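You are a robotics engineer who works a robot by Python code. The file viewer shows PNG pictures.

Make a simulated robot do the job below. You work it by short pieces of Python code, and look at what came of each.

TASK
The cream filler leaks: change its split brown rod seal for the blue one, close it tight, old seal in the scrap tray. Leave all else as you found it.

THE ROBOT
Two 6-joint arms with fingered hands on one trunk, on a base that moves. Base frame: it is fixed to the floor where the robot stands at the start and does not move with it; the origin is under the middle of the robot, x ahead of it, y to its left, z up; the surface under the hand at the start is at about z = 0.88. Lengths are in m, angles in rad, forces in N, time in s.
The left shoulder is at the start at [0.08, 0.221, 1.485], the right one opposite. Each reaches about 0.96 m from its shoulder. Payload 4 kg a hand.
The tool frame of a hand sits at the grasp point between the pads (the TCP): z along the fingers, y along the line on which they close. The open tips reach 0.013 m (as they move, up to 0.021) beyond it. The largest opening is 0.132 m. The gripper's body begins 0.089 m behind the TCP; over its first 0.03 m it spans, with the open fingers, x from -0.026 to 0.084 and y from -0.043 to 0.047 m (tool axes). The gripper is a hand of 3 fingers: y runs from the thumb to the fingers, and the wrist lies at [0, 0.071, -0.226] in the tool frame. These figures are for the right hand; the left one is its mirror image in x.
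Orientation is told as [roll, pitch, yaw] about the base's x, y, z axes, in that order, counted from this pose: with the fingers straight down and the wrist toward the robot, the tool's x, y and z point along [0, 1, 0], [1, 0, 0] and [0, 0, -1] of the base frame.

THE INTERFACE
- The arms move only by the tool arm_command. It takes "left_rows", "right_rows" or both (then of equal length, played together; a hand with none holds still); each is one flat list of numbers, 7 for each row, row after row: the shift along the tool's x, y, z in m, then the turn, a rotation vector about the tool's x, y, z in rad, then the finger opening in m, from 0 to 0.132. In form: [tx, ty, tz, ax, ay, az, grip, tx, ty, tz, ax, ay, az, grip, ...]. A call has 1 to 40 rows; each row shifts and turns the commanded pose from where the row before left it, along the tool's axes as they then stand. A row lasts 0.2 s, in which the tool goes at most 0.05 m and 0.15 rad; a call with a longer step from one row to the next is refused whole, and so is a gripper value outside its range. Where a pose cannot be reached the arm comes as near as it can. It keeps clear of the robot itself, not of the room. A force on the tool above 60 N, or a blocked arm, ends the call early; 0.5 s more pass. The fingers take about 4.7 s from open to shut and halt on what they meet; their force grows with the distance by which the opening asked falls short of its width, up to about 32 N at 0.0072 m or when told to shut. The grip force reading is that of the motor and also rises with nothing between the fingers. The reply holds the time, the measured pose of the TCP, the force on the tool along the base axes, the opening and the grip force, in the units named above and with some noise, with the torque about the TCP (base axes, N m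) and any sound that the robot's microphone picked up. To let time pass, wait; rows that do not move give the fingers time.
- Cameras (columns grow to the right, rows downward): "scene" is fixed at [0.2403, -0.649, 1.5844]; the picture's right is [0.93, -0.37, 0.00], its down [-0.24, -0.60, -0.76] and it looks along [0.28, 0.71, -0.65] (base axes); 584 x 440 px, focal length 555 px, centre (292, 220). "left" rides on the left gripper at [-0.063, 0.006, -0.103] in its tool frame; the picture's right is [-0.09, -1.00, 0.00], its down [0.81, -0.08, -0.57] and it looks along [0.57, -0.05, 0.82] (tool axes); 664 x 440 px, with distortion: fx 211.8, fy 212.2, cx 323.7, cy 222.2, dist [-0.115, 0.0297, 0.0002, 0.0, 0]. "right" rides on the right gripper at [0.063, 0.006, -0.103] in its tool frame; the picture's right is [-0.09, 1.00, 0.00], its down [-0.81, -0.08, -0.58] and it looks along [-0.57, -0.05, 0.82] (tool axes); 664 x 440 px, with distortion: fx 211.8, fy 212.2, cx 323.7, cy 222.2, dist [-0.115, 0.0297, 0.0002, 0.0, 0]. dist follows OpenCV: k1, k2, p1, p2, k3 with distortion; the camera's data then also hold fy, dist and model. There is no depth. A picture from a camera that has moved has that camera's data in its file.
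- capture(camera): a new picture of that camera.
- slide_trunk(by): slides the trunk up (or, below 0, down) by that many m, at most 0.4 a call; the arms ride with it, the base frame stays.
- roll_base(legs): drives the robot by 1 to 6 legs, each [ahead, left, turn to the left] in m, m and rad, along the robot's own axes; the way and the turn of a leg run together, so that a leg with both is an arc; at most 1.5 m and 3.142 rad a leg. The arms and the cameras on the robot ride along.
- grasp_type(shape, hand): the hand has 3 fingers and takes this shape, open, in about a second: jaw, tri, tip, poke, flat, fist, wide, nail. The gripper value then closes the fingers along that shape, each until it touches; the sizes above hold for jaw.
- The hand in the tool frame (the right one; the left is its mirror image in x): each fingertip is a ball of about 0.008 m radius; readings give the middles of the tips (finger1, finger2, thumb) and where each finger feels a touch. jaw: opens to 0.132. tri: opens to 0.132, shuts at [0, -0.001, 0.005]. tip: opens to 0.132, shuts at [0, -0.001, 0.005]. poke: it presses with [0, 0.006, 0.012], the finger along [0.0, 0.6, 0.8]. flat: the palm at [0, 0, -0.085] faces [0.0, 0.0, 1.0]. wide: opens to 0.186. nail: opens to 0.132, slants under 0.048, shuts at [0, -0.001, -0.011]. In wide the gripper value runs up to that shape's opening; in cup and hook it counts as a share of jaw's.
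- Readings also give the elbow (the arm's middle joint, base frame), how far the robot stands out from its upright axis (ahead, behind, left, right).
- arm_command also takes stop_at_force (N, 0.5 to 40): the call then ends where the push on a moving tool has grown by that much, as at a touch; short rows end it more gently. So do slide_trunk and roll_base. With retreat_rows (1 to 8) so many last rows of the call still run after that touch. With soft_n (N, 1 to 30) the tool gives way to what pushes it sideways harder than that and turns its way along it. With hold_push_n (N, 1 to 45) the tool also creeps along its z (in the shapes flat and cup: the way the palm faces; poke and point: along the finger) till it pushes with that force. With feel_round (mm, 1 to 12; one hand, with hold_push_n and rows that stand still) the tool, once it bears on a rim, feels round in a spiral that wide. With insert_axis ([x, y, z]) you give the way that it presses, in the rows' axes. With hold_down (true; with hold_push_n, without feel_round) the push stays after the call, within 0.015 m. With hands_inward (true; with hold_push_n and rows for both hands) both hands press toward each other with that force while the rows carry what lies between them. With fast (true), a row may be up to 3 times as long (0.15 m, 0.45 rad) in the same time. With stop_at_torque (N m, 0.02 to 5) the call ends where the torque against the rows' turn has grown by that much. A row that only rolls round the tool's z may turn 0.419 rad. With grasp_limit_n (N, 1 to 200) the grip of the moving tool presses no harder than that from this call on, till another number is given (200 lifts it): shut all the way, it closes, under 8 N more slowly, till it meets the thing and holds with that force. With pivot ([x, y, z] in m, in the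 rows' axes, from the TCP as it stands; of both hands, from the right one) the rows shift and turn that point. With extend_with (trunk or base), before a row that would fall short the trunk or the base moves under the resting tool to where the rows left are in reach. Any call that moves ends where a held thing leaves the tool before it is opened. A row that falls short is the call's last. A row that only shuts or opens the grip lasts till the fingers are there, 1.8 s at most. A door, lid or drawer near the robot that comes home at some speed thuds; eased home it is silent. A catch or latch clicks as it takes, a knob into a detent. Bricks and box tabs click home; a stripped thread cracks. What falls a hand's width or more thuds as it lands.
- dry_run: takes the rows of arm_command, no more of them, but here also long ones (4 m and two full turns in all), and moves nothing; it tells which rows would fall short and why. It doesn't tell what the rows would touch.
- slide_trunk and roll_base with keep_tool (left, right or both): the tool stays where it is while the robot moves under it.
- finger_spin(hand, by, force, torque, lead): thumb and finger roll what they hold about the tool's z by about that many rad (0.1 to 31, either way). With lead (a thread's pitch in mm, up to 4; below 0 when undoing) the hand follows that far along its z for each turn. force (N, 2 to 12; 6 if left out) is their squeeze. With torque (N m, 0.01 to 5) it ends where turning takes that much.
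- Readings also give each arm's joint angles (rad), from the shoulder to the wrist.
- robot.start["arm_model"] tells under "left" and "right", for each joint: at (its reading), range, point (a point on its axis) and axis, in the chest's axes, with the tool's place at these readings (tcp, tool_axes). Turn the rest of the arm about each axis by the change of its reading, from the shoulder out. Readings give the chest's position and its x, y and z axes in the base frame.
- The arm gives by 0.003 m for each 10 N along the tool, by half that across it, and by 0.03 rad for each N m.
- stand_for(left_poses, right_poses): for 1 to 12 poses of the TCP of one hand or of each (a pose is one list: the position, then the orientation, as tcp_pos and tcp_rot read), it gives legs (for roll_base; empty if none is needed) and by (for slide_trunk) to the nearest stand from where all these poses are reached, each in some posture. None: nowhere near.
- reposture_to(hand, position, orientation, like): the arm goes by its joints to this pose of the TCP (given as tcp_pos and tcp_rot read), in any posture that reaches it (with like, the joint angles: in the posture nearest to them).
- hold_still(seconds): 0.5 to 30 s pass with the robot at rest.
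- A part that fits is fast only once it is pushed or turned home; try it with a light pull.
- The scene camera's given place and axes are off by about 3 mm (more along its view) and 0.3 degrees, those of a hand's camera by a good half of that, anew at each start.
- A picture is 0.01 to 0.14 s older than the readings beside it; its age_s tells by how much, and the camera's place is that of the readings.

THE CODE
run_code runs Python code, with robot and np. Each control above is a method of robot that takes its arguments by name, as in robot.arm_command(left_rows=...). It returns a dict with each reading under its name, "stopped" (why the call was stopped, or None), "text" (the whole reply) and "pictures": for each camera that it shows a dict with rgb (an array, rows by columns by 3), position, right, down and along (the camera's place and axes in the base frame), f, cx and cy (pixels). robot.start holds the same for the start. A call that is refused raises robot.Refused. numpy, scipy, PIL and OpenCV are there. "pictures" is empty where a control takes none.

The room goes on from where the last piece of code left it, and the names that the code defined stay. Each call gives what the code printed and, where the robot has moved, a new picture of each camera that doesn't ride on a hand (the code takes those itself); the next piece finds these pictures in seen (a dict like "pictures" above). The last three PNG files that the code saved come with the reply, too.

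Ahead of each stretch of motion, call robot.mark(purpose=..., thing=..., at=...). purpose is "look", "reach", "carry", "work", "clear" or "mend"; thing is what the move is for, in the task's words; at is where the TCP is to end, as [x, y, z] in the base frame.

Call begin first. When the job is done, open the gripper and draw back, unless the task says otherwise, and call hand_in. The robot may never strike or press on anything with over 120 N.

Request:
begin()

```text
The code runs in /workdir/runs/start0.
time: 0.0
left_tcp_pos: [0.7289, 0.2212, 0.9867]
left_tcp_rot: [0.001, -0.5, 0.001]
left_contact_force: [0.7, -0.3, 0.2]
left_wrist_torque: [0.01, 0.0, -0.01]
left_finger_gap: 0.1319
left_grip_force: 0.0
left_shape: jaw
left_fingertips: [[-0.011, 0.0741, 0.0049], [0.0122, 0.0748, 0.005], [-0.0001, -0.0752, 0.0038]]
left_joint angles: [0.0, 0.639, 0.0, 1.089, 0.0, -1.922, 0.0]
left_elbow: [0.3337, 0.2189, 1.2051]
right_tcp_pos: [0.6724, -0.1139, 0.9861]
right_tcp_rot: [0.0, 0.001, 0.0]
right_contact_force: [-0.1, 0.3, 0.0]
right_wrist_torque: [-0.01, -0.01, -0.01]
right_finger_gap: 0.1319
right_grip_force: 0.0
right_shape: jaw
right_fingertips: [[0.0113, 0.0742, 0.0062], [-0.0118, 0.0743, 0.0047], [0.0, -0.075, 0.0042]]
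right_joint angles: [-0.159, 1.056, 0.0, 0.269, 0.112, -2.014, 0.171]
right_elbow: [0.422, -0.1653, 1.3339]
trunk travel left (down, up): [-0.737, 0.103]
robot x, y, heading: [0.0017, -0.002, -0.001]
stands out: [0.807, 0.29, 0.293, 0.302]
chest position: [0.0059, -0.0007, 1.4841]
chest axes: [[1.0, 0.0, -0.0039], [0.0, 1.0, -0.0003], [0.0039, 0.0003, 1.0]]
at 0 s; pictures: scene
```

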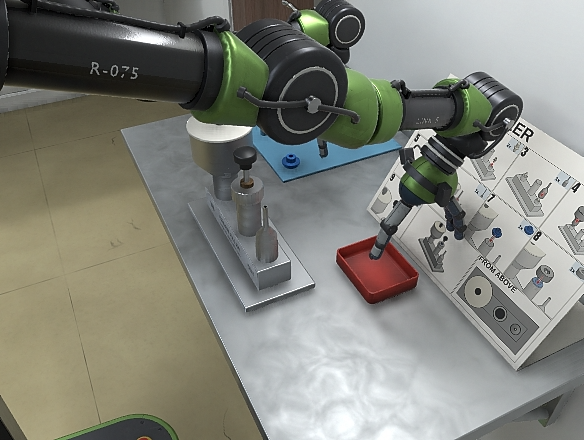

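```python
from PIL import Image
import cv2, json
def cap(cam, name=None, scale=2):
    r = robot.capture(camera=cam)
    p = r['pictures'][cam]
    im = Image.fromarray(p['rgb'])
    im.resize((im.width*scale, im.height*scale), Image.LANCZOS).save(name or cam+'.png')
    return p
P0={c:cap(c) for c in ['scene','left','right']}
for c,p in P0.items():
    print(c,{k:v for k,v in p.items() if k!='rgb'})
print(robot.start.keys())
print(robot.start['arm_model'])
```

```text
scene {'position': array([ 0.2403, -0.649 ,  1.5844]), 'right': array([ 0.9278, -0.373 ,  0.    ]), 'down': array([-0.241 , -0.5995, -0.7632]), 'along': array([ 0.2847,  0.7081, -0.6461]), 'f': 554.9, 'cx': 292.0, 'cy': 220.0, 'age_s': 0.031}
left {'position': array([0.6844, 0.1596, 1.0814]), 'right': array([-0.8741, -0.0932, -0.4766]), 'down': array([-0.3417,  0.8154,  0.4674]), 'along': array([ 0.3451,  0.5714, -0.7446]), 'f': 211.8, 'cx': 323.7, 'cy': 222.2, 'fy': 212.2, 'dist': array([-0.115 ,  0.0297,  0.0002,  0.    ,  0.    ]), 'model': 'radial', 'age_s': 0.043}
right {'position': array([ 0.6807, -0.0534,  1.0867]), 'right': array([ 9.956e-01, -9.420e-02, -7.000e-04]), 'down': array([-0.0767, -0.8147,  0.5748]), 'along': array([-0.0546, -0.5721, -0.8184]), 'f': 211.8, 'cx': 323.7, 'cy': 222.2, 'fy': 212.2, 'dist': array([-0.115 ,  0.0297,  0.0002,  0.    ,  0.    ]), 'model': 'radial', 'age_s': 0.028}
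dict_keys(['stopped', 'text', 'time', 'left_tcp_pos', 'left_tcp_rot', 'left_contact_force', 'left_wrist_torque', 'left_finger_gap', 'left_grip_force', 'left_shape', 'left_fingertips', 'left_joint angles', 'left_elbow', 'right_tcp_pos', 'right_tcp_rot', 'right_contact_force', 'right_wrist_torque', 'right_finger_gap', 'right_grip_force', 'right_shape', 'right_fingertips', 'right_joint angles', 'right_elbow', 'trunk travel left (down, up)', 'robot x, y, heading', 'stands out', 'chest position', 'chest axes', 'pictures', 'arm_model'])
{'left': {'at': [0.0, 0.63809, 0.0, 1.08926, -0.00035, -1.92248, -0.0007], 'range': [[-1.8675, 1.8675], [-1.15192, 2.16421], [0.0, 0.0], [0.03491, 2.56563], [-2.86234, 2.86234], [-2.00713, 2.00713], [-3.00197, 3.00197]], 'point': [[0.0737, 0.2203, 0.1041], [0.0742, 0.2204, 0.0005], [0.1415, 0.2204, -0.0896], [0.3291, 0.2204, -0.2771], [0.4432, 0.2204, -0.2971], [0.6728, 0.2204, -0.26], [0.6595, 0.2205, -0.3287]], 'axis': [[-0.0039, -0.0003, 1.0], [-0.0001, -1.0, -0.0003], [0.0, 0.0, 0.0], [-0.0001, -1.0, -0.0003], [-0.9872, 0.0001, -0.1597], [0.0, -1.0, -0.0006], [0.1901, -0.0006, 0.9818]], 'slides': [False, False, False, False, False, False, False], 'tcp': [0.7205, 0.2205, -0.4915], 'tool_axes': [[0.0007, 1.0, 0.0005], [0.8743, -0.0008, 0.4855], [0.4855, 0.0001, -0.8743]]}, 'right': {'at': [-0.15865, 1.05645, 0.0, 0.26965, 0.11222, -2.01341, 0.17034], 'range': [[-1.8675, 1.8675], [-1.15192, 2.16421], [0.0, 0.0], [0.03491, 2.56563], [-2.86234, 2.86234], [-2.00713, 2.00713], [-3.00197, 3.00197]], 'point': [[0.0737, -0.2213, 0.104], [0.0742, -0.2213, 0.0004], [0.1711, -0.2058, -0.0546], [0.4156, -0.1667, -0.1497], [0.5116, -0.1514, -0.2127], [0.7346, -0.1157, -0.2681], [0.6899, -0.1157, -0.322]], 'axis': [[0.0039, 0.0003, -1.0], [0.158, -0.9874,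 0.0003], [0.0, 0.0, 0.0], [0.158, -0.9874, 0.0003], [0.959, 0.1534, -0.2384], [0.1306, -0.9855, -0.1085], [-0.6381, 0.0002, -0.7699]], 'slides': [False, False, False, False, False, False, False], 'tcp': [0.6653, -0.1157, -0.4941], 'tool_axes': [[0.0, 1.0, 0.0003], [1.0, 0.0, 0.0061], [0.0061, 0.0003, -1.0]]}}
at 0 s; pictures: scene.png, left.png, right.png
```

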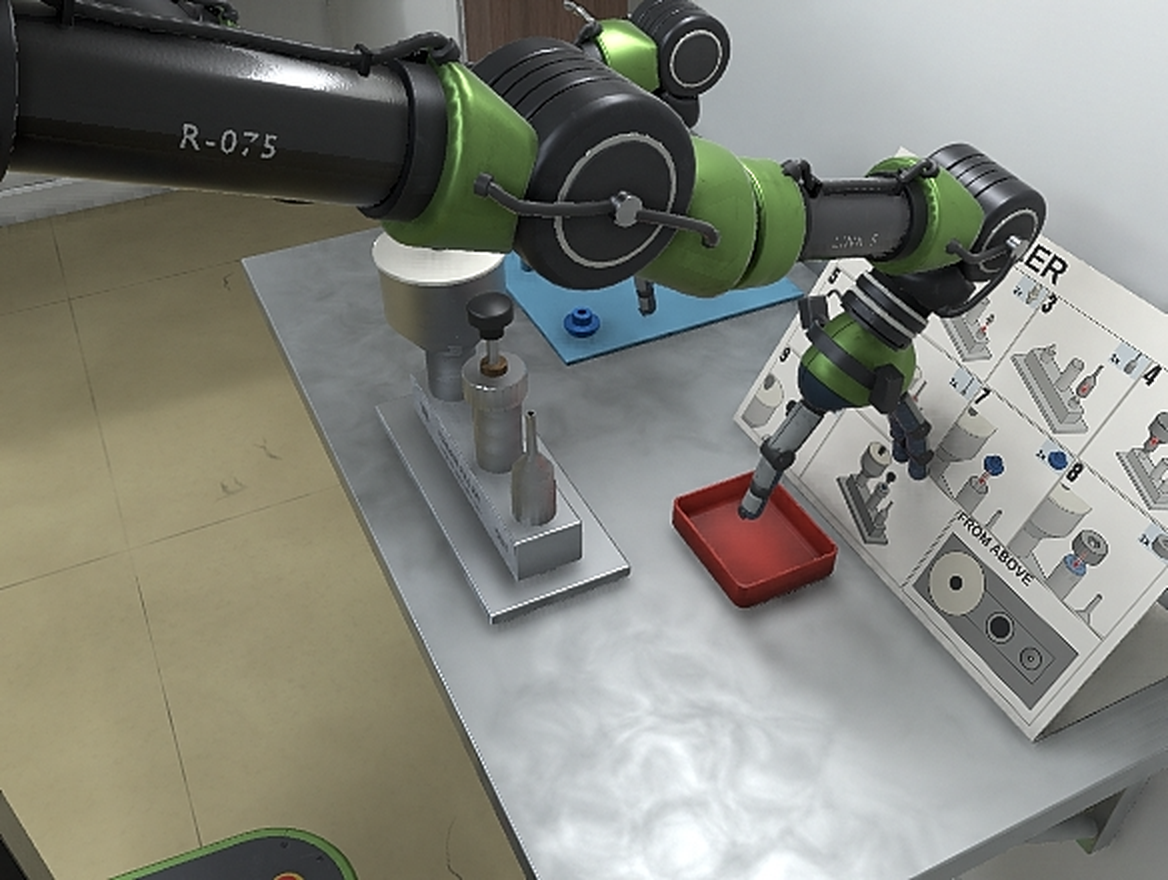

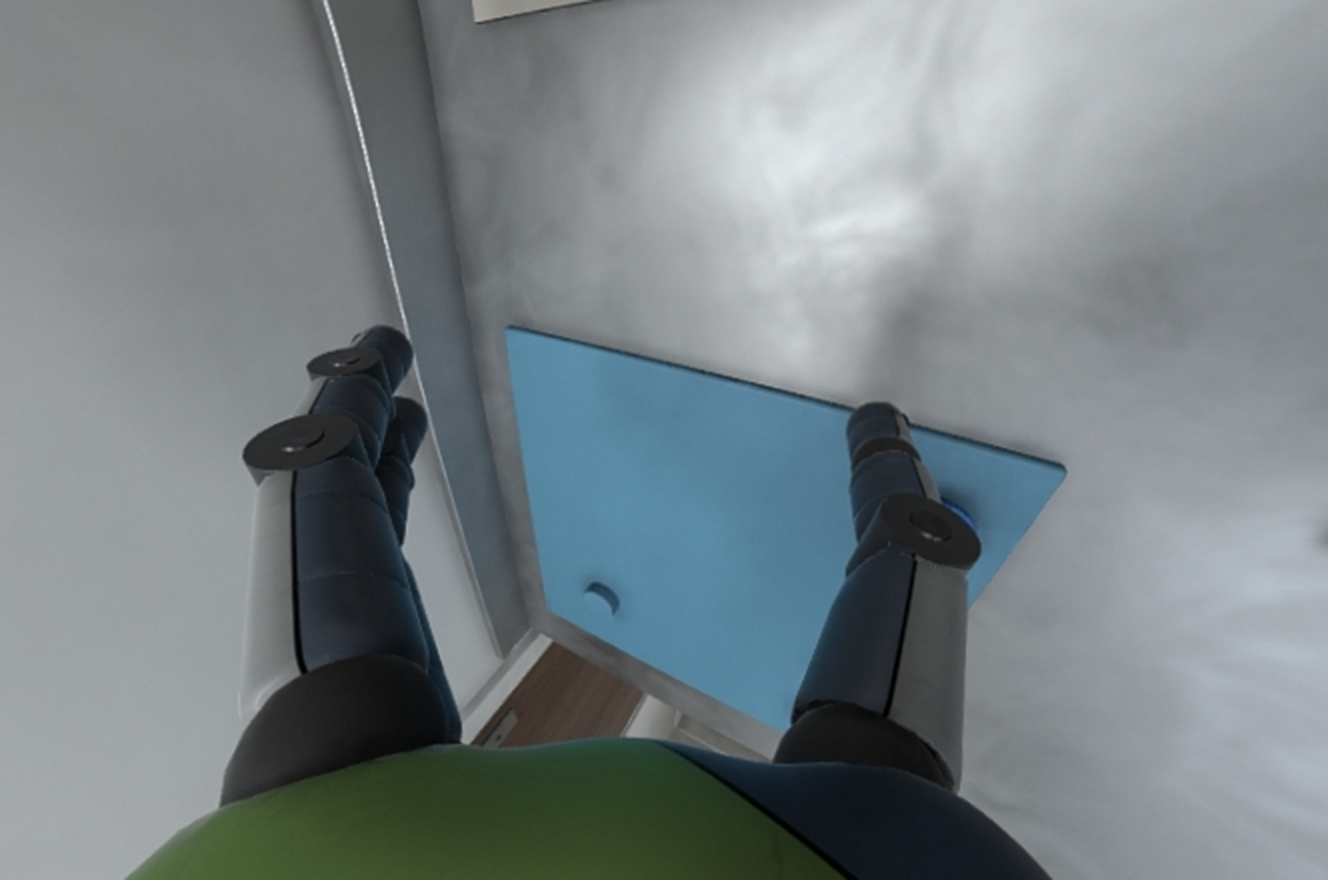

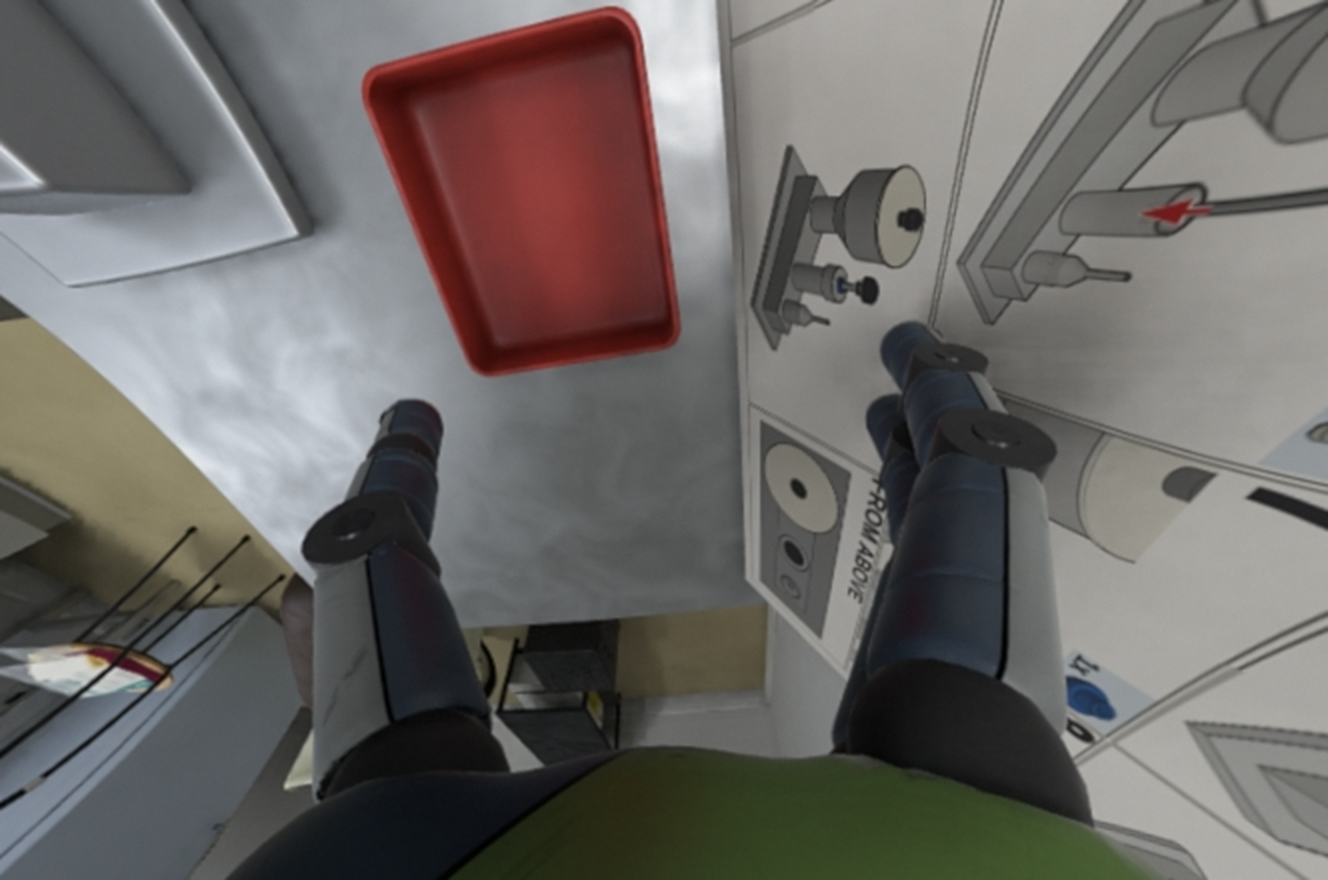

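```python
def avg(cam,n=8):
    ps=[robot.capture(camera=cam)['pictures'][cam] for _ in range(n)]
    p=dict(ps[-1]); p['rgb']=np.mean([q['rgb'].astype(float) for q in ps],0).round().astype(np.uint8)
    for k in ['position','right','down','along']:
        p[k]=np.mean([q[k] for q in ps],0)
    return p
def crop(p,box,name,s=6,grid=0):
    from PIL import ImageDraw
    im=Image.fromarray(p['rgb']).crop(box); im=im.resize((im.width*s,im.height*s),Image.BICUBIC)
    if grid:
        d=ImageDraw.Draw(im)
        for x in range((box[0]//grid+1)*grid,box[2],grid):
            X=(x-box[0]+.5)*s; d.line([(X,0),(X,8)],fill=(255,255,0)); d.text((X+2,8),str(x),fill=(255,255,0))
        for y in range((box[1]//grid+1)*grid,box[3],grid):
            Y=(y-box[1]+.5)*s; d.line([(0,Y),(8,Y)],fill=(255,255,0)); d.text((10,Y-4),str(y),fill=(255,255,0))
    im.save(name)
S0=avg('scene',12)
crop(S0,(170,110,330,320),'a.png',6,10)
crop(S0,(360,100,584,380),'b.png',5,20)
crop(S0,(250,120,350,190),'c.png',10,10)
```

```text
at 0 s; pictures: a.png, b.png, c.png
```

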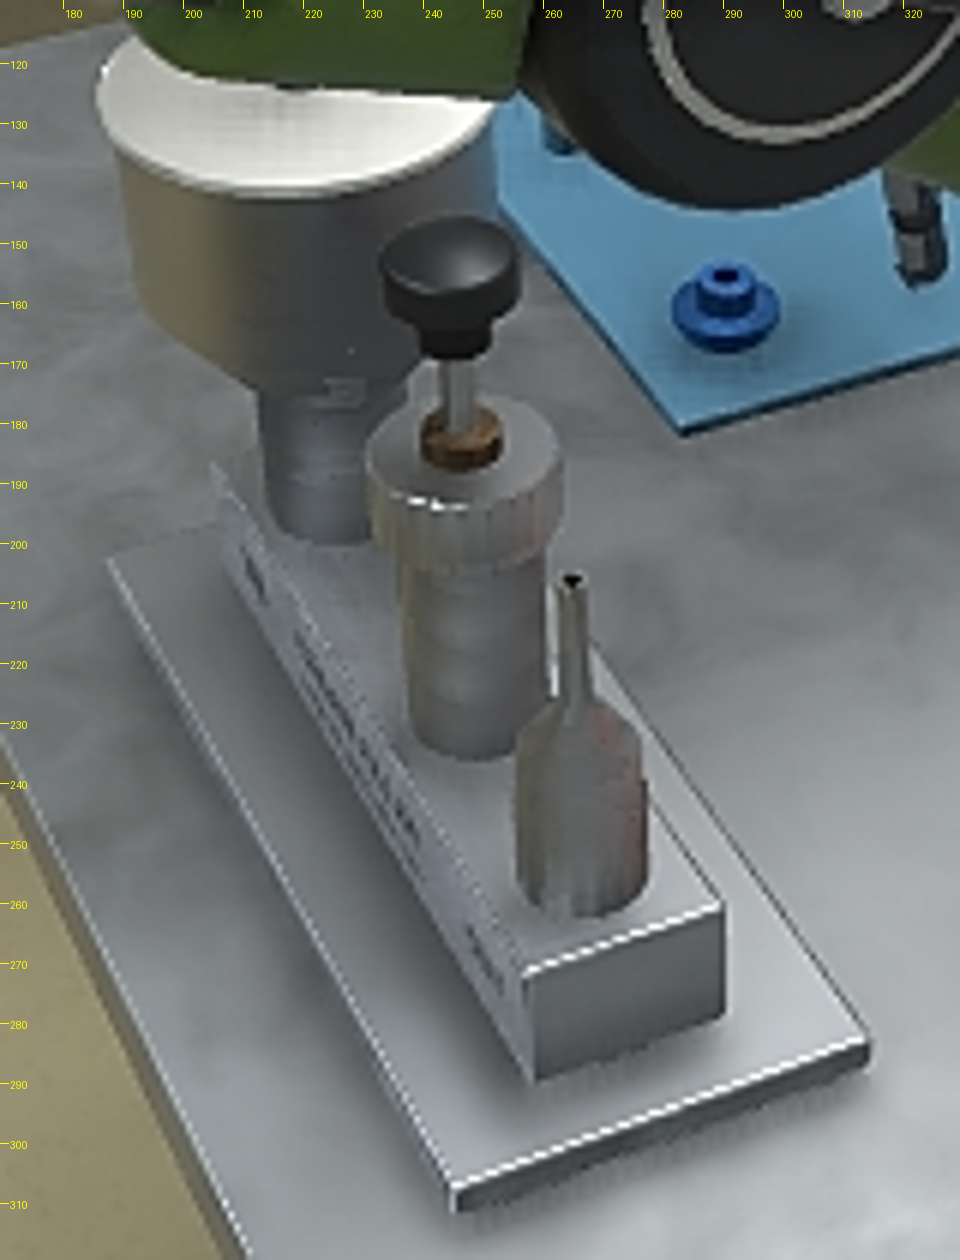

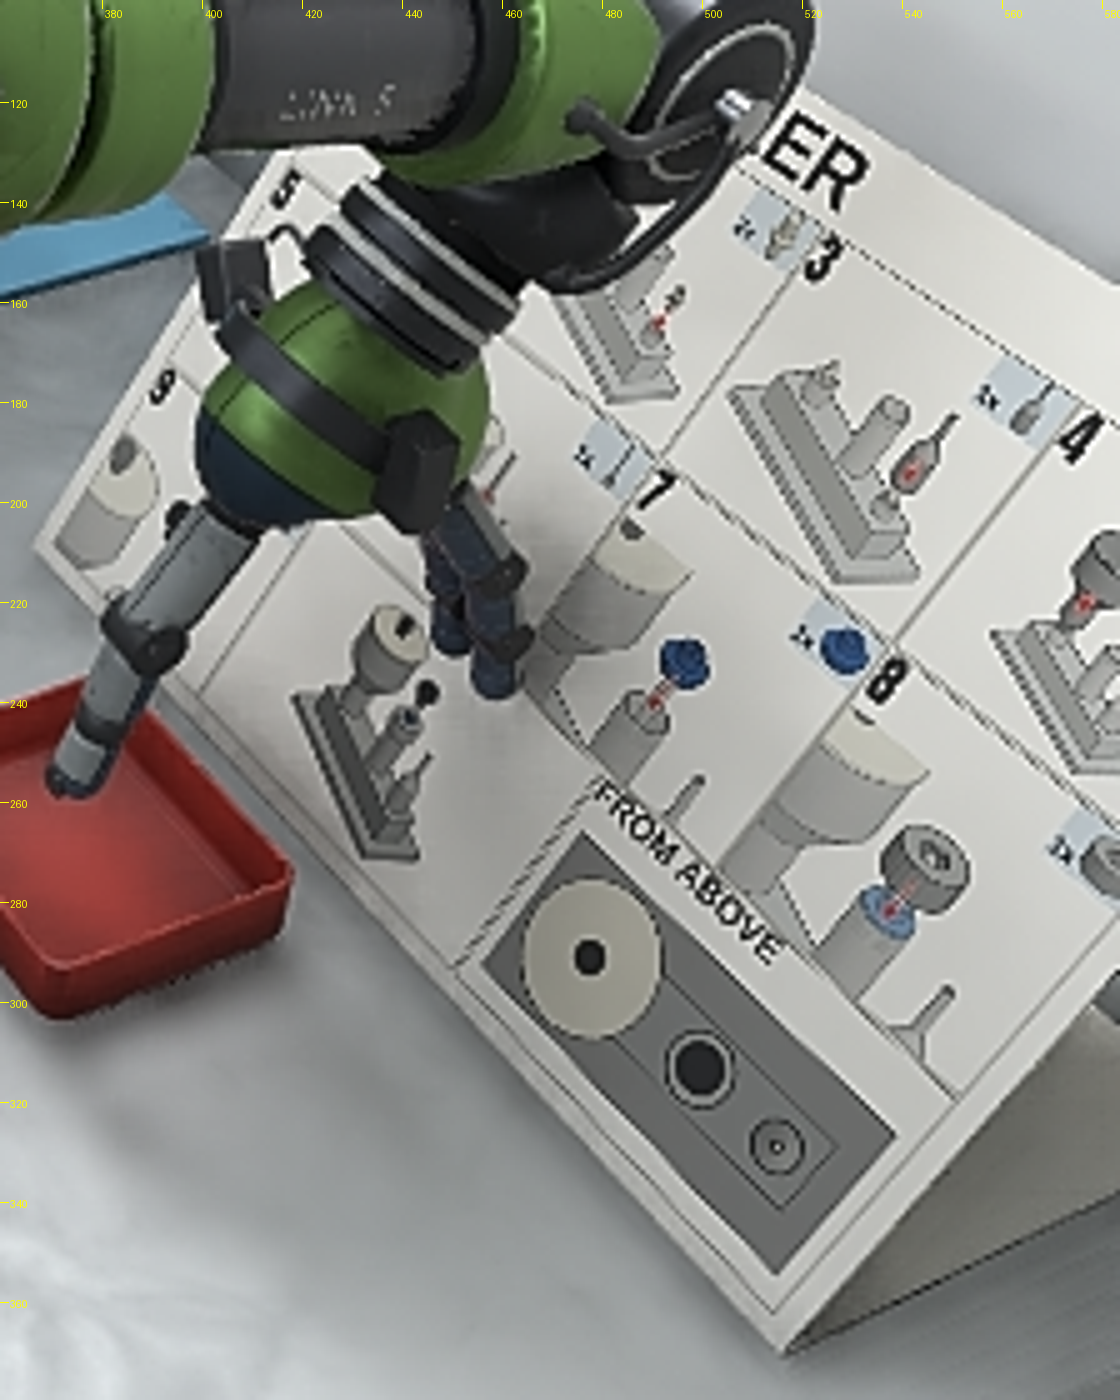

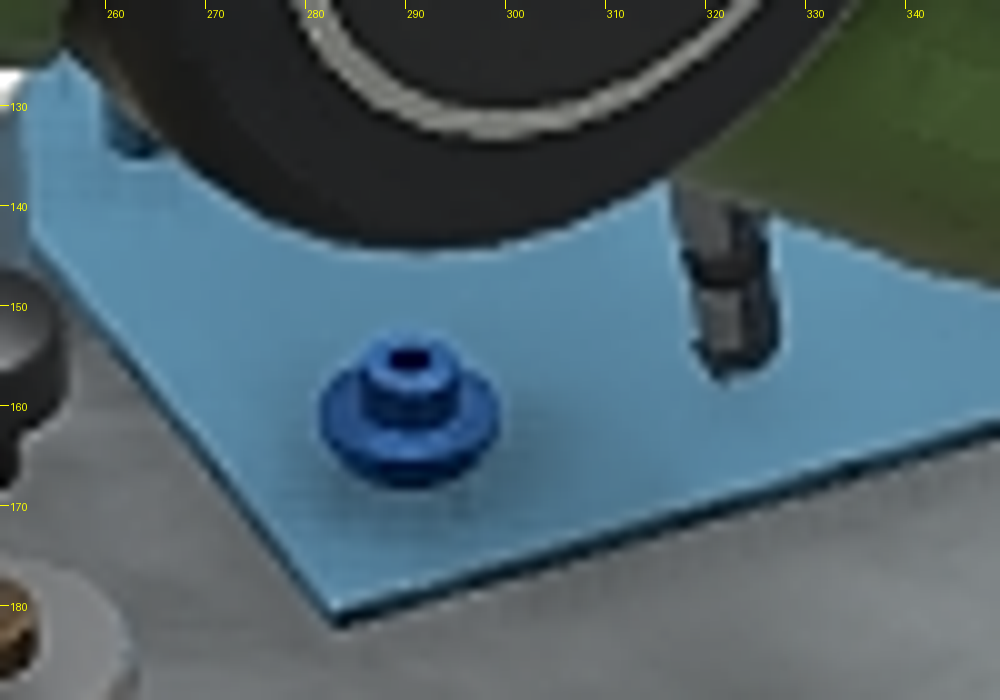

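```python
def ray(p,u,v):
    if 'dist' in p:
        K=np.array([[p['f'],0,p['cx']],[0,p['fy'],p['cy']],[0,0,1]])
        x,y=cv2.undistortPointsIter(np.array([[[u,v]]],float),K,np.array(p['dist'],float),None,None,(cv2.TERM_CRITERIA_COUNT|cv2.TERM_CRITERIA_EPS,100,1e-9))[0,0]
    else:
        x,y=(u-p['cx'])/p['f'],(v-p['cy'])/p['f']
    d=p['along']+x*p['right']+y*p['down']
    return np.array(p['position']),d/np.linalg.norm(d)
def onz(p,u,v,z):
    o,d=ray(p,u,v); return o+d*(z-o[2])/d[2]
def proj(p,X):
    X=np.atleast_2d(X)-p['position']
    x,y,z=X@p['right'],X@p['down'],X@p['along']
    x=x/z;y=y/z
    if 'dist' in p:
        k1,k2,p1,p2,k3=p['dist']; r2=x*x+y*y; f=1+k1*r2+k2*r2**2+k3*r2**3
        x,y=x*f+2*p1*x*y+p2*(r2+2*x*x), y*f+p1*(r2+2*y*y)+2*p2*x*y
    return np.c_[p['cx']+p['f']*x,p['cy']+p.get('fy',p['f'])*y]
def tri(*rs):
    A=np.zeros((3,3));b=np.zeros(3)
    for o,d in rs:
        M=np.eye(3)-np.outer(d,d);A+=M;b+=M@o
    X=np.linalg.solve(A,b)
    return X,[float(np.linalg.norm(np.cross(X-o,d))) for o,d in rs]
np.set_printoptions(precision=4,suppress=True,linewidth=160)
R0=avg('right',6);L0=avg('left',6)
print('plate corner top', tri(ray(S0,314,283),ray(R0,304/2,234/2)))
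print('plate corner top2', tri(ray(S0,245,307.5),ray(R0,68/2,285/2)))
print('block corner top', tri(ray(S0,290,260.5),ray(R0,40/2,187/2)))
print('block corner bot', tri(ray(S0,290.3,278.5),ray(R0,190/2,191/2)))
print('mat corner', tri(ray(S0,283,180.5),ray(L0,1066/2,470/2)))
print('mat corner2', tri(ray(S0,402,146.5),ray(L0,506/2,327/2)))
for n,(u,v) in dict(t1=(120,129),t2=(267,439),card1=(517,370),card2=(367,210),tray=(372,303)).items(): print(n,onz(S0,u,v,.88))
crop(R0,(350,0,664,440),'a.png',3)
crop(L0,(230,140,560,380),'b.png',4,20)
```

```text
plate corner top (array([ 0.5206, -0.0589,  0.8889]), [0.0030818856658602913, 0.0030818856658602054])
plate corner top2 (array([ 0.3931, -0.068 ,  0.8909]), [0.0023055217901373068, 0.0023055217901372825])
block corner top (array([ 0.4838, -0.0375,  0.9373]), [0.001839258375457044, 0.0018392583754570895])
block corner bot (array([ 0.4846, -0.0374,  0.8939]), [0.001995379786330891, 0.0019953797863308574])
mat corner (array([0.5809, 0.2457, 0.8827]), [0.0020291441934322967, 0.002029144193432146])
mat corner2 (array([0.8765, 0.2567, 0.8939]), [0.001513569456648902, 0.0015135694566491397])
t1 [0.2898 0.5977 0.88  ]
t2 [ 0.3502 -0.2859  0.88  ]
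card1 [ 0.7326 -0.3228  0.88  ]
card2 [0.702  0.0957 0.88  ]
tray [ 0.5946 -0.1258  0.88  ]
at 0 s; pictures: a.png, b.png
```

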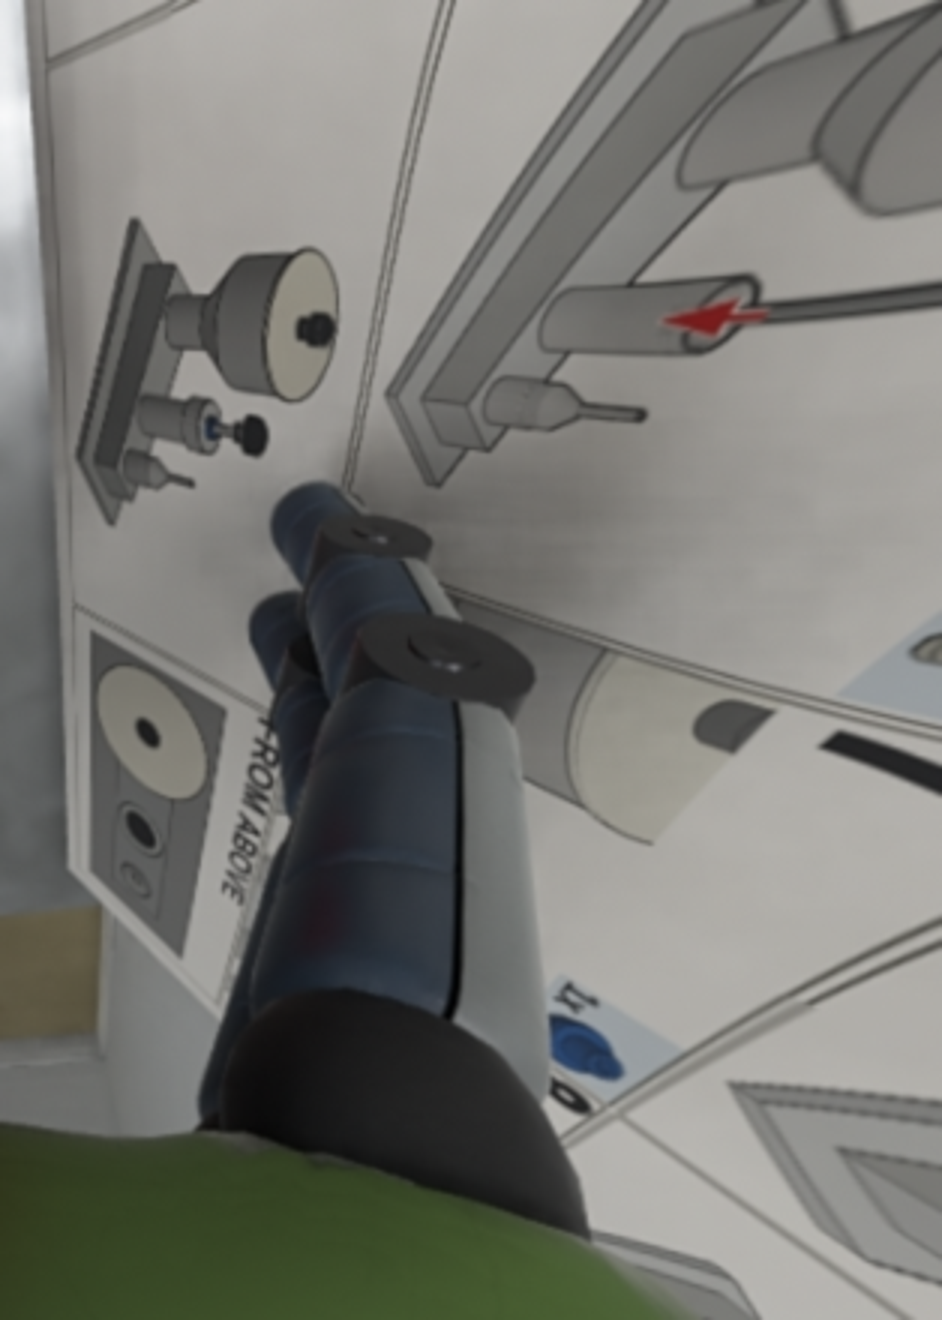

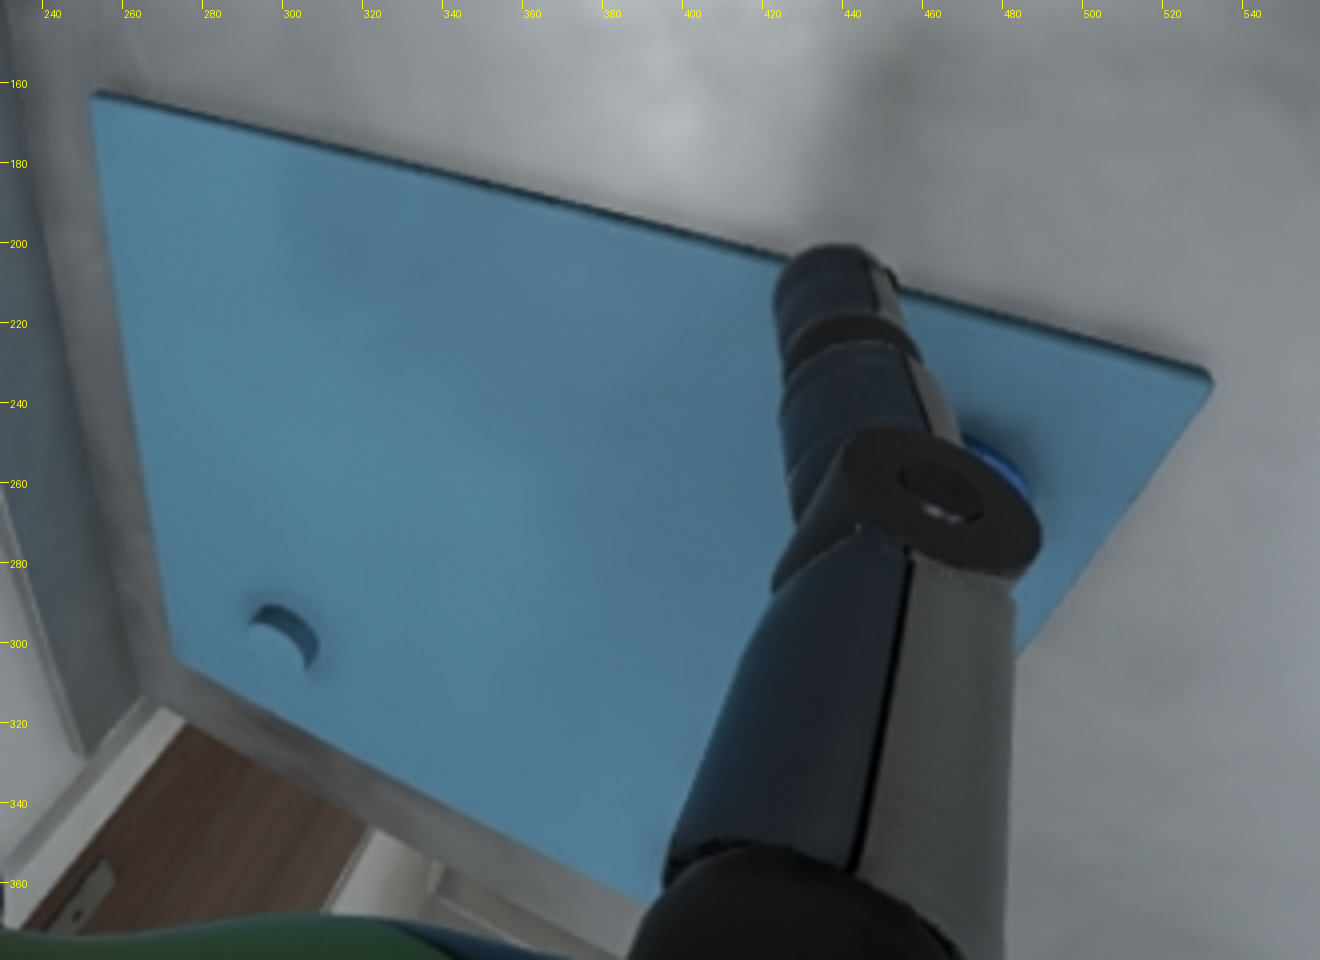

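```python
def zon(p,xy,v):
    zs=np.linspace(.85,1.3,4501); uv=proj(p,np.c_[np.full_like(zs,xy[0]),np.full_like(zs,xy[1]),zs]); i=np.argmin(abs(uv[:,1]-v)); 
    X=np.array([xy[0],xy[1],zs[i]]); return round(zs[i],4),round(uv[i,0],2), round(((X-p['position'])@p['along'])/p['f']*1000,3)
for z in [.88,.888,.89]:
    print(z,onz(S0,314,283,z),onz(S0,245,307.5,z),onz(S0,187.5,203,z),onz(S0,290.3,278.5,z),onz(S0,258.7,289.5,z))
b=onz(S0,290.3,278.5,.89);print(zon(S0,b,260.5))
b=onz(S0,258.7,289.5,.89);print(zon(S0,b,271.5))
for z in [.93,.935]:
    B=onz(S0,249,228.5,z);print('barrel',B,'nozzle',onz(S0,266.7,254.8,z),'hopper',onz(S0,224.5,193.5,z))
    for n,v in dict(capbot=195,captop=185,sealtop=181.2,knobbot=166,knobwidebot=157.5,knobtop=152.5).items(): print(n,zon(S0,B,v))
print('seal',onz(S0,290.4,160.6,.895),onz(S0,290.4,160.6,.89))
print('peg',onz(S0,263,133,.883),onz(L0,301,297,.883))
print('tray',[onz(R0,u/2,v/2,.91) for u,v in [(365,72),(632,5),(682,343),(478,378)]])
print('tray',[onz(S0,u/2,v/2,.91) for u,v in [(670,498),(738,590),(840,547)]])
```

```text
0.88 [ 0.523  -0.0479  0.88  ] [ 0.3948 -0.0561  0.88  ] [0.3731 0.2522 0.88  ] [ 0.4889 -0.0227  0.88  ] [ 0.4291 -0.0266  0.88  ]
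0.888 [ 0.5198 -0.0548  0.888 ] [ 0.393  -0.0628  0.888 ] [0.3715 0.242  0.888 ] [ 0.4861 -0.0298  0.888 ] [ 0.427  -0.0336  0.888 ]
0.89 [ 0.519  -0.0565  0.89  ] [ 0.3926 -0.0645  0.89  ] [0.3712 0.2394 0.89  ] [ 0.4854 -0.0316  0.89  ] [ 0.4265 -0.0354  0.89  ]
(np.float64(0.9333), np.float64(290.26), np.float64(1.672))
(np.float64(0.9332), np.float64(257.69), np.float64(1.637))
barrel [0.4483 0.0751 0.93  ] nozzle [ 0.4546 -0.0007  0.93  ] hopper [0.4371 0.1905 0.93  ]
capbot (np.float64(1.0058), np.float64(246.79), np.float64(1.704))
captop (np.float64(1.027), np.float64(246.12), np.float64(1.68))
sealtop (np.float64(1.0349), np.float64(245.87), np.float64(1.671))
knobbot (np.float64(1.0656), np.float64(244.86), np.float64(1.635))
knobwidebot (np.float64(1.0822), np.float64(244.3), np.float64(1.615))
knobtop (np.float64(1.0918), np.float64(243.96), np.float64(1.604))
barrel [0.4467 0.0695 0.935 ] nozzle [ 0.453  -0.0056  0.935 ] hopper [0.4356 0.1841 0.935 ]
capbot (np.float64(1.0102), np.float64(246.79), np.float64(1.691))
captop (np.float64(1.0312), np.float64(246.12), np.float64(1.667))
sealtop (np.float64(1.0391), np.float64(245.87), np.float64(1.658))
knobbot (np.float64(1.0696), np.float64(244.86), np.float64(1.622))
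knobwidebot (np.float64(1.0861), np.float64(244.29), np.float64(1.603))
knobtop (np.float64(1.0956), np.float64(243.96), np.float64(1.592))
seal [0.6163 0.2956 0.895 ] [0.619  0.3025 0.89  ]
peg [0.6054 0.4456 0.883 ] [0.8045 0.4894 0.883 ]
tray [array([ 0.5884, -0.0152,  0.91  ]), array([ 0.6799, -0.0092,  0.91  ]), array([ 0.6892, -0.1243,  0.91  ]), array([ 0.5935, -0.1317,  0.91  ])]
tray [array([ 0.5785, -0.0121,  0.91  ]), array([ 0.5831, -0.1312,  0.91  ]), array([ 0.6859, -0.1202,  0.91  ])]
at 0 s; pictures: none, as the robot has not moved
```

```python
from scipy.spatial.transform import Rotation as Rot, Slerp
from scipy.optimize import least_squares
T0=np.array([[0,1,0],[1,0,0],[0,0,-1.]]).T
def Rof(rpy): return Rot.from_euler('xyz',rpy).as_matrix()@T0
def rpyof(R): return Rot.from_matrix(R@T0.T).as_euler('xyz')
AM=robot.start['arm_model']
last=robot.start
def fk(h,q,st=None):
    st=st or last
    m=AM[h]; R=np.eye(3); t=np.zeros(3); pts=[]
    for i in range(7):
        a=np.array(m['axis'][i]);p=np.array(m['point'][i]); pts.append(R@p+t)
        if np.linalg.norm(a)<.5: continue
        Ri=Rot.from_rotvec(a/np.linalg.norm(a)*(q[i]-m['at'][i])).as_matrix()
        t=t+R@(p-Ri@p); R=R@Ri
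    C=np.array(st['chest axes']).T; c=np.array(st['chest position'])
    return C@(R@np.array(m['tcp'])+t)+c, C@R@np.array(m['tool_axes']).T, np.array(pts)@C.T+c
IDX=[0,1,3,4,5,6]
def ik(h,pos,R,q0):
    rg=np.array(AM[h]['range'])[IDX]
    def full(x):
        q=np.zeros(7);q[IDX]=x;return q
    def f(x):
        p,Rr,_=fk(h,full(x)); return np.r_[p-pos,0.3*Rot.from_matrix(Rr@R.T).as_rotvec()]
    x0=np.clip(np.array(q0,float)[IDX],rg[:,0]+1e-3,rg[:,1]-1e-3)
    s=least_squares(f,x0,bounds=(rg[:,0],rg[:,1]),max_nfev=60)
    return full(s.x),np.linalg.norm(s.fun)
for h in ['left','right']:
    p,R,_=fk(h,last[h+'_joint angles']);print(p,rpyof(R))
np.set_printoptions(precision=2)
for h,sg,places in [('right',1,dict(knob=(.448,.072,1.09),high=(.448,.072,1.15),cap=(.448,.072,1.02),tray=(.635,-.07,.92))),('left',-1,dict(high=(.448,.072,1.15),cap=(.448,.072,1.02),tray=(.635,-.07,.92),seal=(.617,.297,.9)))]:
    for n,pos in places.items():
        q=np.array(last[h+'_joint angles'])
        for yaw in np.arange(0,3.7,.4):
            q,e=ik(h,np.array(pos),Rof([0,0,sg*yaw]),q)
            print(h,n,round(sg*yaw,1),q,'OK' if e<1e-3 else round(e,3), fk(h,q)[2][3])
np.set_printoptions(precision=4)
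```

```text
[0.725  0.2196 0.9902] [-0.     -0.5041 -0.    ]
[ 0.6687 -0.1165  0.987 ] [-0.0009 -0.0006 -0.    ]
right knob 0.0 [-0.61  1.22  0.    0.03  0.41 -2.01  0.68] 0.134 [ 0.38 -0.01  1.39]
right knob 0.4 [-0.65  1.2   0.    0.03  0.18 -2.01  0.29] 0.138 [ 0.37 -0.    1.38]
right knob 0.8 [-0.68  1.19  0.    0.03 -0.08 -2.01 -0.14] 0.139 [0.36 0.01 1.38]
right knob 1.2 [-0.72  1.21  0.    0.03 -0.33 -2.01 -0.54] 0.135 [0.35 0.02 1.39]
right knob 1.6 [-0.78  1.23  0.    0.03 -0.53 -2.01 -0.88] 0.138 [0.34 0.03 1.39]
right knob 2.0 [-0.82  1.23  0.    0.03 -0.66 -1.87 -1.2 ] 0.155 [0.33 0.04 1.39]
right knob 2.4 [-0.83  1.23  0.    0.03 -0.71 -1.67 -1.51] 0.176 [0.33 0.05 1.39]
right knob 2.8 [-0.83  1.23  0.    0.03 -0.69 -1.46 -1.84] 0.198 [0.33 0.05 1.39]
right knob 3.2 [-0.79  1.24  0.    0.03 -0.54 -1.24 -2.26] 0.218 [0.34 0.04 1.4 ]
right knob 3.6 [-0.72  1.25  0.    0.03 -0.22 -1.09 -2.8 ] 0.229 [0.36 0.02 1.4 ]
right high 0.0 [-0.63  1.29  0.    0.03  0.43 -2.01  0.75] 0.16 [ 0.38 -0.    1.42]
right high 0.4 [-0.66  1.27  0.    0.03  0.19 -2.01  0.33] 0.17 [0.37 0.01 1.41]
right high 0.8 [-0.68  1.26  0.    0.03 -0.09 -2.01 -0.16] 0.173 [0.37 0.01 1.41]
right high 1.2 [-0.71  1.28  0.    0.03 -0.35 -2.01 -0.61] 0.164 [0.36 0.02 1.41]
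right high 1.6 [-0.76  1.31  0.    0.03 -0.54 -2.01 -0.97] 0.157 [0.35 0.03 1.42]
right high 2.0 [-0.81  1.33  0.    0.03 -0.67 -1.96 -1.27] 0.168 [0.34 0.05 1.43]
right high 2.4 [-0.83  1.33  0.    0.03 -0.71 -1.77 -1.59] 0.189 [0.33 0.05 1.43]
right high 2.8 [-0.82  1.34  0.    0.03 -0.67 -1.56 -1.93] 0.211 [0.34 0.05 1.43]
right high 3.2 [-0.78  1.35  0.    0.03 -0.5  -1.36 -2.33] 0.23 [0.35 0.04 1.44]
right high 3.6 [-0.72  1.36  0.    0.03 -0.2  -1.22 -2.84] 0.241 [0.36 0.02 1.44]
right cap 0.0 [-0.59  1.13  0.    0.03  0.39 -1.98  0.6 ] 0.109 [ 0.38 -0.02  1.36]
right cap 0.4 [-0.64  1.13  0.    0.03  0.17 -2.01  0.25] 0.103 [ 0.36 -0.01  1.36]
right cap 0.8 [-0.69  1.12  0.    0.03 -0.08 -2.01 -0.12] 0.102 [0.35 0.   1.36]
right cap 1.2 [-0.74  1.13  0.    0.03 -0.31 -2.01 -0.47] 0.105 [0.34 0.02 1.36]
right cap 1.6 [-0.79  1.13  0.    0.03 -0.5  -1.91 -0.8 ] 0.118 [0.33 0.03 1.36]
right cap 2.0 [-0.82  1.12  0.    0.03 -0.65 -1.75 -1.11] 0.135 [0.32 0.04 1.36]
right cap 2.4 [-0.84  1.11  0.    0.03 -0.72 -1.55 -1.41] 0.156 [0.32 0.04 1.35]
right cap 2.8 [-0.83  1.11  0.    0.03 -0.72 -1.33 -1.74] 0.178 [0.32 0.04 1.35]
right cap 3.2 [-0.8   1.11  0.    0.03 -0.59 -1.1  -2.16] 0.197 [0.33 0.03 1.35]
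right cap 3.6 [-0.72  1.12  0.    0.03 -0.26 -0.91 -2.75] 0.209 [0.35 0.01 1.36]
right tray 0.0 [-0.24  0.98  0.    0.21  0.16 -1.87  0.23] 0.005 [ 0.4  -0.14  1.31]
right tray 0.4 [-0.28  0.99  0.    0.21 -0.08 -1.88 -0.12] 0.006 [ 0.4  -0.13  1.31]
right tray 0.8 [-0.32  0.98  0.    0.21 -0.31 -1.82 -0.46] OK [ 0.4  -0.12  1.31]
right tray 1.2 [-0.36  1.06  0.    0.03 -0.5  -1.62 -0.73] 0.009 [ 0.4  -0.1   1.33]
right tray 1.6 [-0.38  1.04  0.    0.03 -0.66 -1.45 -1.01] 0.026 [ 0.4  -0.09  1.33]
right tray 2.0 [-0.4   1.03  0.    0.03 -0.76 -1.25 -1.29] 0.046 [ 0.39 -0.09  1.32]
right tray 2.4 [-0.39  1.02  0.    0.03 -0.79 -1.02 -1.6 ] 0.067 [ 0.39 -0.09  1.32]
right tray 2.8 [-0.36  1.01  0.    0.03 -0.7  -0.76 -2.  ] 0.084 [ 0.4  -0.1   1.32]
right tray 3.2 [-0.3   1.01  0.    0.03 -0.33 -0.55 -2.66] 0.095 [ 0.4  -0.12  1.32]
right tray 3.6 [-0.34  0.99  0.    0.03 -0.22 -0.48 -3.  ] 0.112 [ 0.4  -0.11  1.31]
left high -0.0 [-0.43 -0.13  0.    2.19  0.39 -2.01  0.72] 0.241 [0.07 0.22 1.11]
left high -0.4 [-0.38 -0.19  0.    2.2  -0.02 -2.01 -0.04] 0.257 [0.05 0.23 1.11]
left high -0.8 [-0.33 -0.11  0.    2.18 -0.43 -2.01 -0.78] 0.238 [0.08 0.22 1.11]
left high -1.2 [-0.39  0.02  0.    2.14 -0.72 -2.01 -1.34] 0.191 [0.12 0.2  1.11]
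left high -1.6 [-0.47  0.12  0.    2.13 -0.87 -2.01 -1.75] 0.132 [0.15 0.18 1.12]
left high -2.0 [-0.53  0.17  0.    2.17 -0.88 -2.01 -2.06] 0.072 [0.17 0.17 1.12]
left high -2.4 [-0.55  0.21  0.    2.23 -0.77 -2.01 -2.36] 0.021 [0.18 0.16 1.13]
left high -2.8 [-0.52  0.2   0.    2.3  -0.55 -1.94 -2.63] OK [0.18 0.16 1.12]
left high -3.2 [-0.45  0.17  0.    2.35 -0.26 -1.85 -2.91] OK [0.17 0.18 1.12]
left high -3.6 [-0.44  0.15  0.    2.37 -0.02 -1.81 -3.  ] 0.058 [0.16 0.18 1.12]
left cap -0.0 [-0.39 -0.02  0.    1.82  0.32 -2.01  0.58] 0.166 [0.11 0.21 1.11]
left cap -0.4 [-0.38 -0.04  0.    1.81 -0.02 -2.01 -0.03] 0.18 [0.1  0.21 1.11]
left cap -0.8 [-0.37 -0.01  0.    1.82 -0.35 -2.01 -0.63] 0.163 [0.11 0.21 1.11]
left cap -1.2 [-0.41  0.04  0.    1.85 -0.59 -2.01 -1.11] 0.121 [0.13 0.2  1.11]
left cap -1.6 [-0.49  0.08  0.    1.89 -0.73 -2.01 -1.49] 0.065 [0.14 0.19 1.11]
left cap -2.0 [-0.56  0.11  0.    1.95 -0.78 -2.01 -1.81] 0.005 [0.15 0.18 1.12]
left cap -2.4 [-0.55  0.04  0.    2.04 -0.69 -1.8  -2.1 ] OK [0.13 0.19 1.11]
left cap -2.8 [-0.52 -0.02  0.    2.11 -0.51 -1.59 -2.42] OK [0.11 0.2  1.11]
left cap -3.2 [-0.45 -0.06  0.    2.16 -0.25 -1.44 -2.8 ] OK [0.09 0.21 1.11]
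left cap -3.6 [-0.49 -0.09  0.    2.17 -0.12 -1.37 -3.  ] 0.049 [0.08 0.22 1.11]
left tray -0.0 [-0.43  1.01  0.    0.21  0.28 -1.78  0.41] 0.037 [0.39 0.08 1.32]
left tray -0.4 [-0.47  1.01  0.    0.21  0.05 -1.83  0.07] 0.042 [0.38 0.07 1.32]
left tray -0.8 [-0.51  1.01  0.    0.21 -0.19 -1.81 -0.28] 0.04 [0.37 0.05 1.32]
left tray -1.2 [-0.55  1.    0.    0.21 -0.41 -1.72 -0.61] 0.031 [0.37 0.04 1.31]
left tray -1.6 [-0.58  0.99  0.    0.21 -0.58 -1.58 -0.91] 0.017 [0.36 0.04 1.31]
left tray -2.0 [-0.59  1.06  0.    0.04 -0.71 -1.32 -1.14] OK [0.37 0.03 1.33]
left tray -2.4 [-0.59  1.05  0.    0.03 -0.79 -1.09 -1.43] 0.02 [0.37 0.03 1.33]
left tray -2.8 [-0.58  1.04  0.    0.03 -0.78 -0.85 -1.76] 0.039 [0.37 0.03 1.33]
left tray -3.2 [-0.54  1.03  0.    0.03 -0.58 -0.6  -2.26] 0.054 [0.37 0.04 1.33]
left tray -3.6 [-0.5   1.03  0.    0.03 -0.12 -0.47 -3.  ] 0.06 [0.38 0.06 1.32]
left seal -0.0 [ 0.13  0.79  0.    0.52 -0.09 -2.01 -0.14] 0.002 [0.37 0.26 1.25]
left seal -0.4 [ 0.08  0.72  0.    0.67 -0.33 -2.   -0.53] OK [0.35 0.24 1.23]
left seal -0.8 [ 0.05  0.63  0.    0.82 -0.54 -1.91 -0.91] OK [0.33 0.23 1.2 ]
left seal -1.2 [ 0.02  0.53  0.    0.99 -0.66 -1.75 -1.27] OK [0.3  0.22 1.18]
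left seal -1.6 [ 0.01  0.44  0.    1.14 -0.7  -1.55 -1.61] OK [0.27 0.22 1.16]
left seal -2.0 [ 0.03  0.35  0.    1.28 -0.64 -1.33 -1.96] OK [0.24 0.22 1.14]
left seal -2.4 [ 0.06  0.28  0.    1.37 -0.47 -1.12 -2.37] OK [0.22 0.23 1.14]
left seal -2.8 [ 0.11  0.25  0.    1.42 -0.17 -0.99 -2.87] OK [0.21 0.23 1.13]
left seal -3.2 [ 0.03  0.23  0.    1.41 -0.17 -0.93 -3.  ] 0.075 [0.2  0.22 1.13]
left seal -3.6 [-0.1   0.19  0.    1.37 -0.31 -0.78 -3.  ] 0.172 [0.19 0.21 1.12]
at 0 s; pictures: none, as the robot has not moved
```

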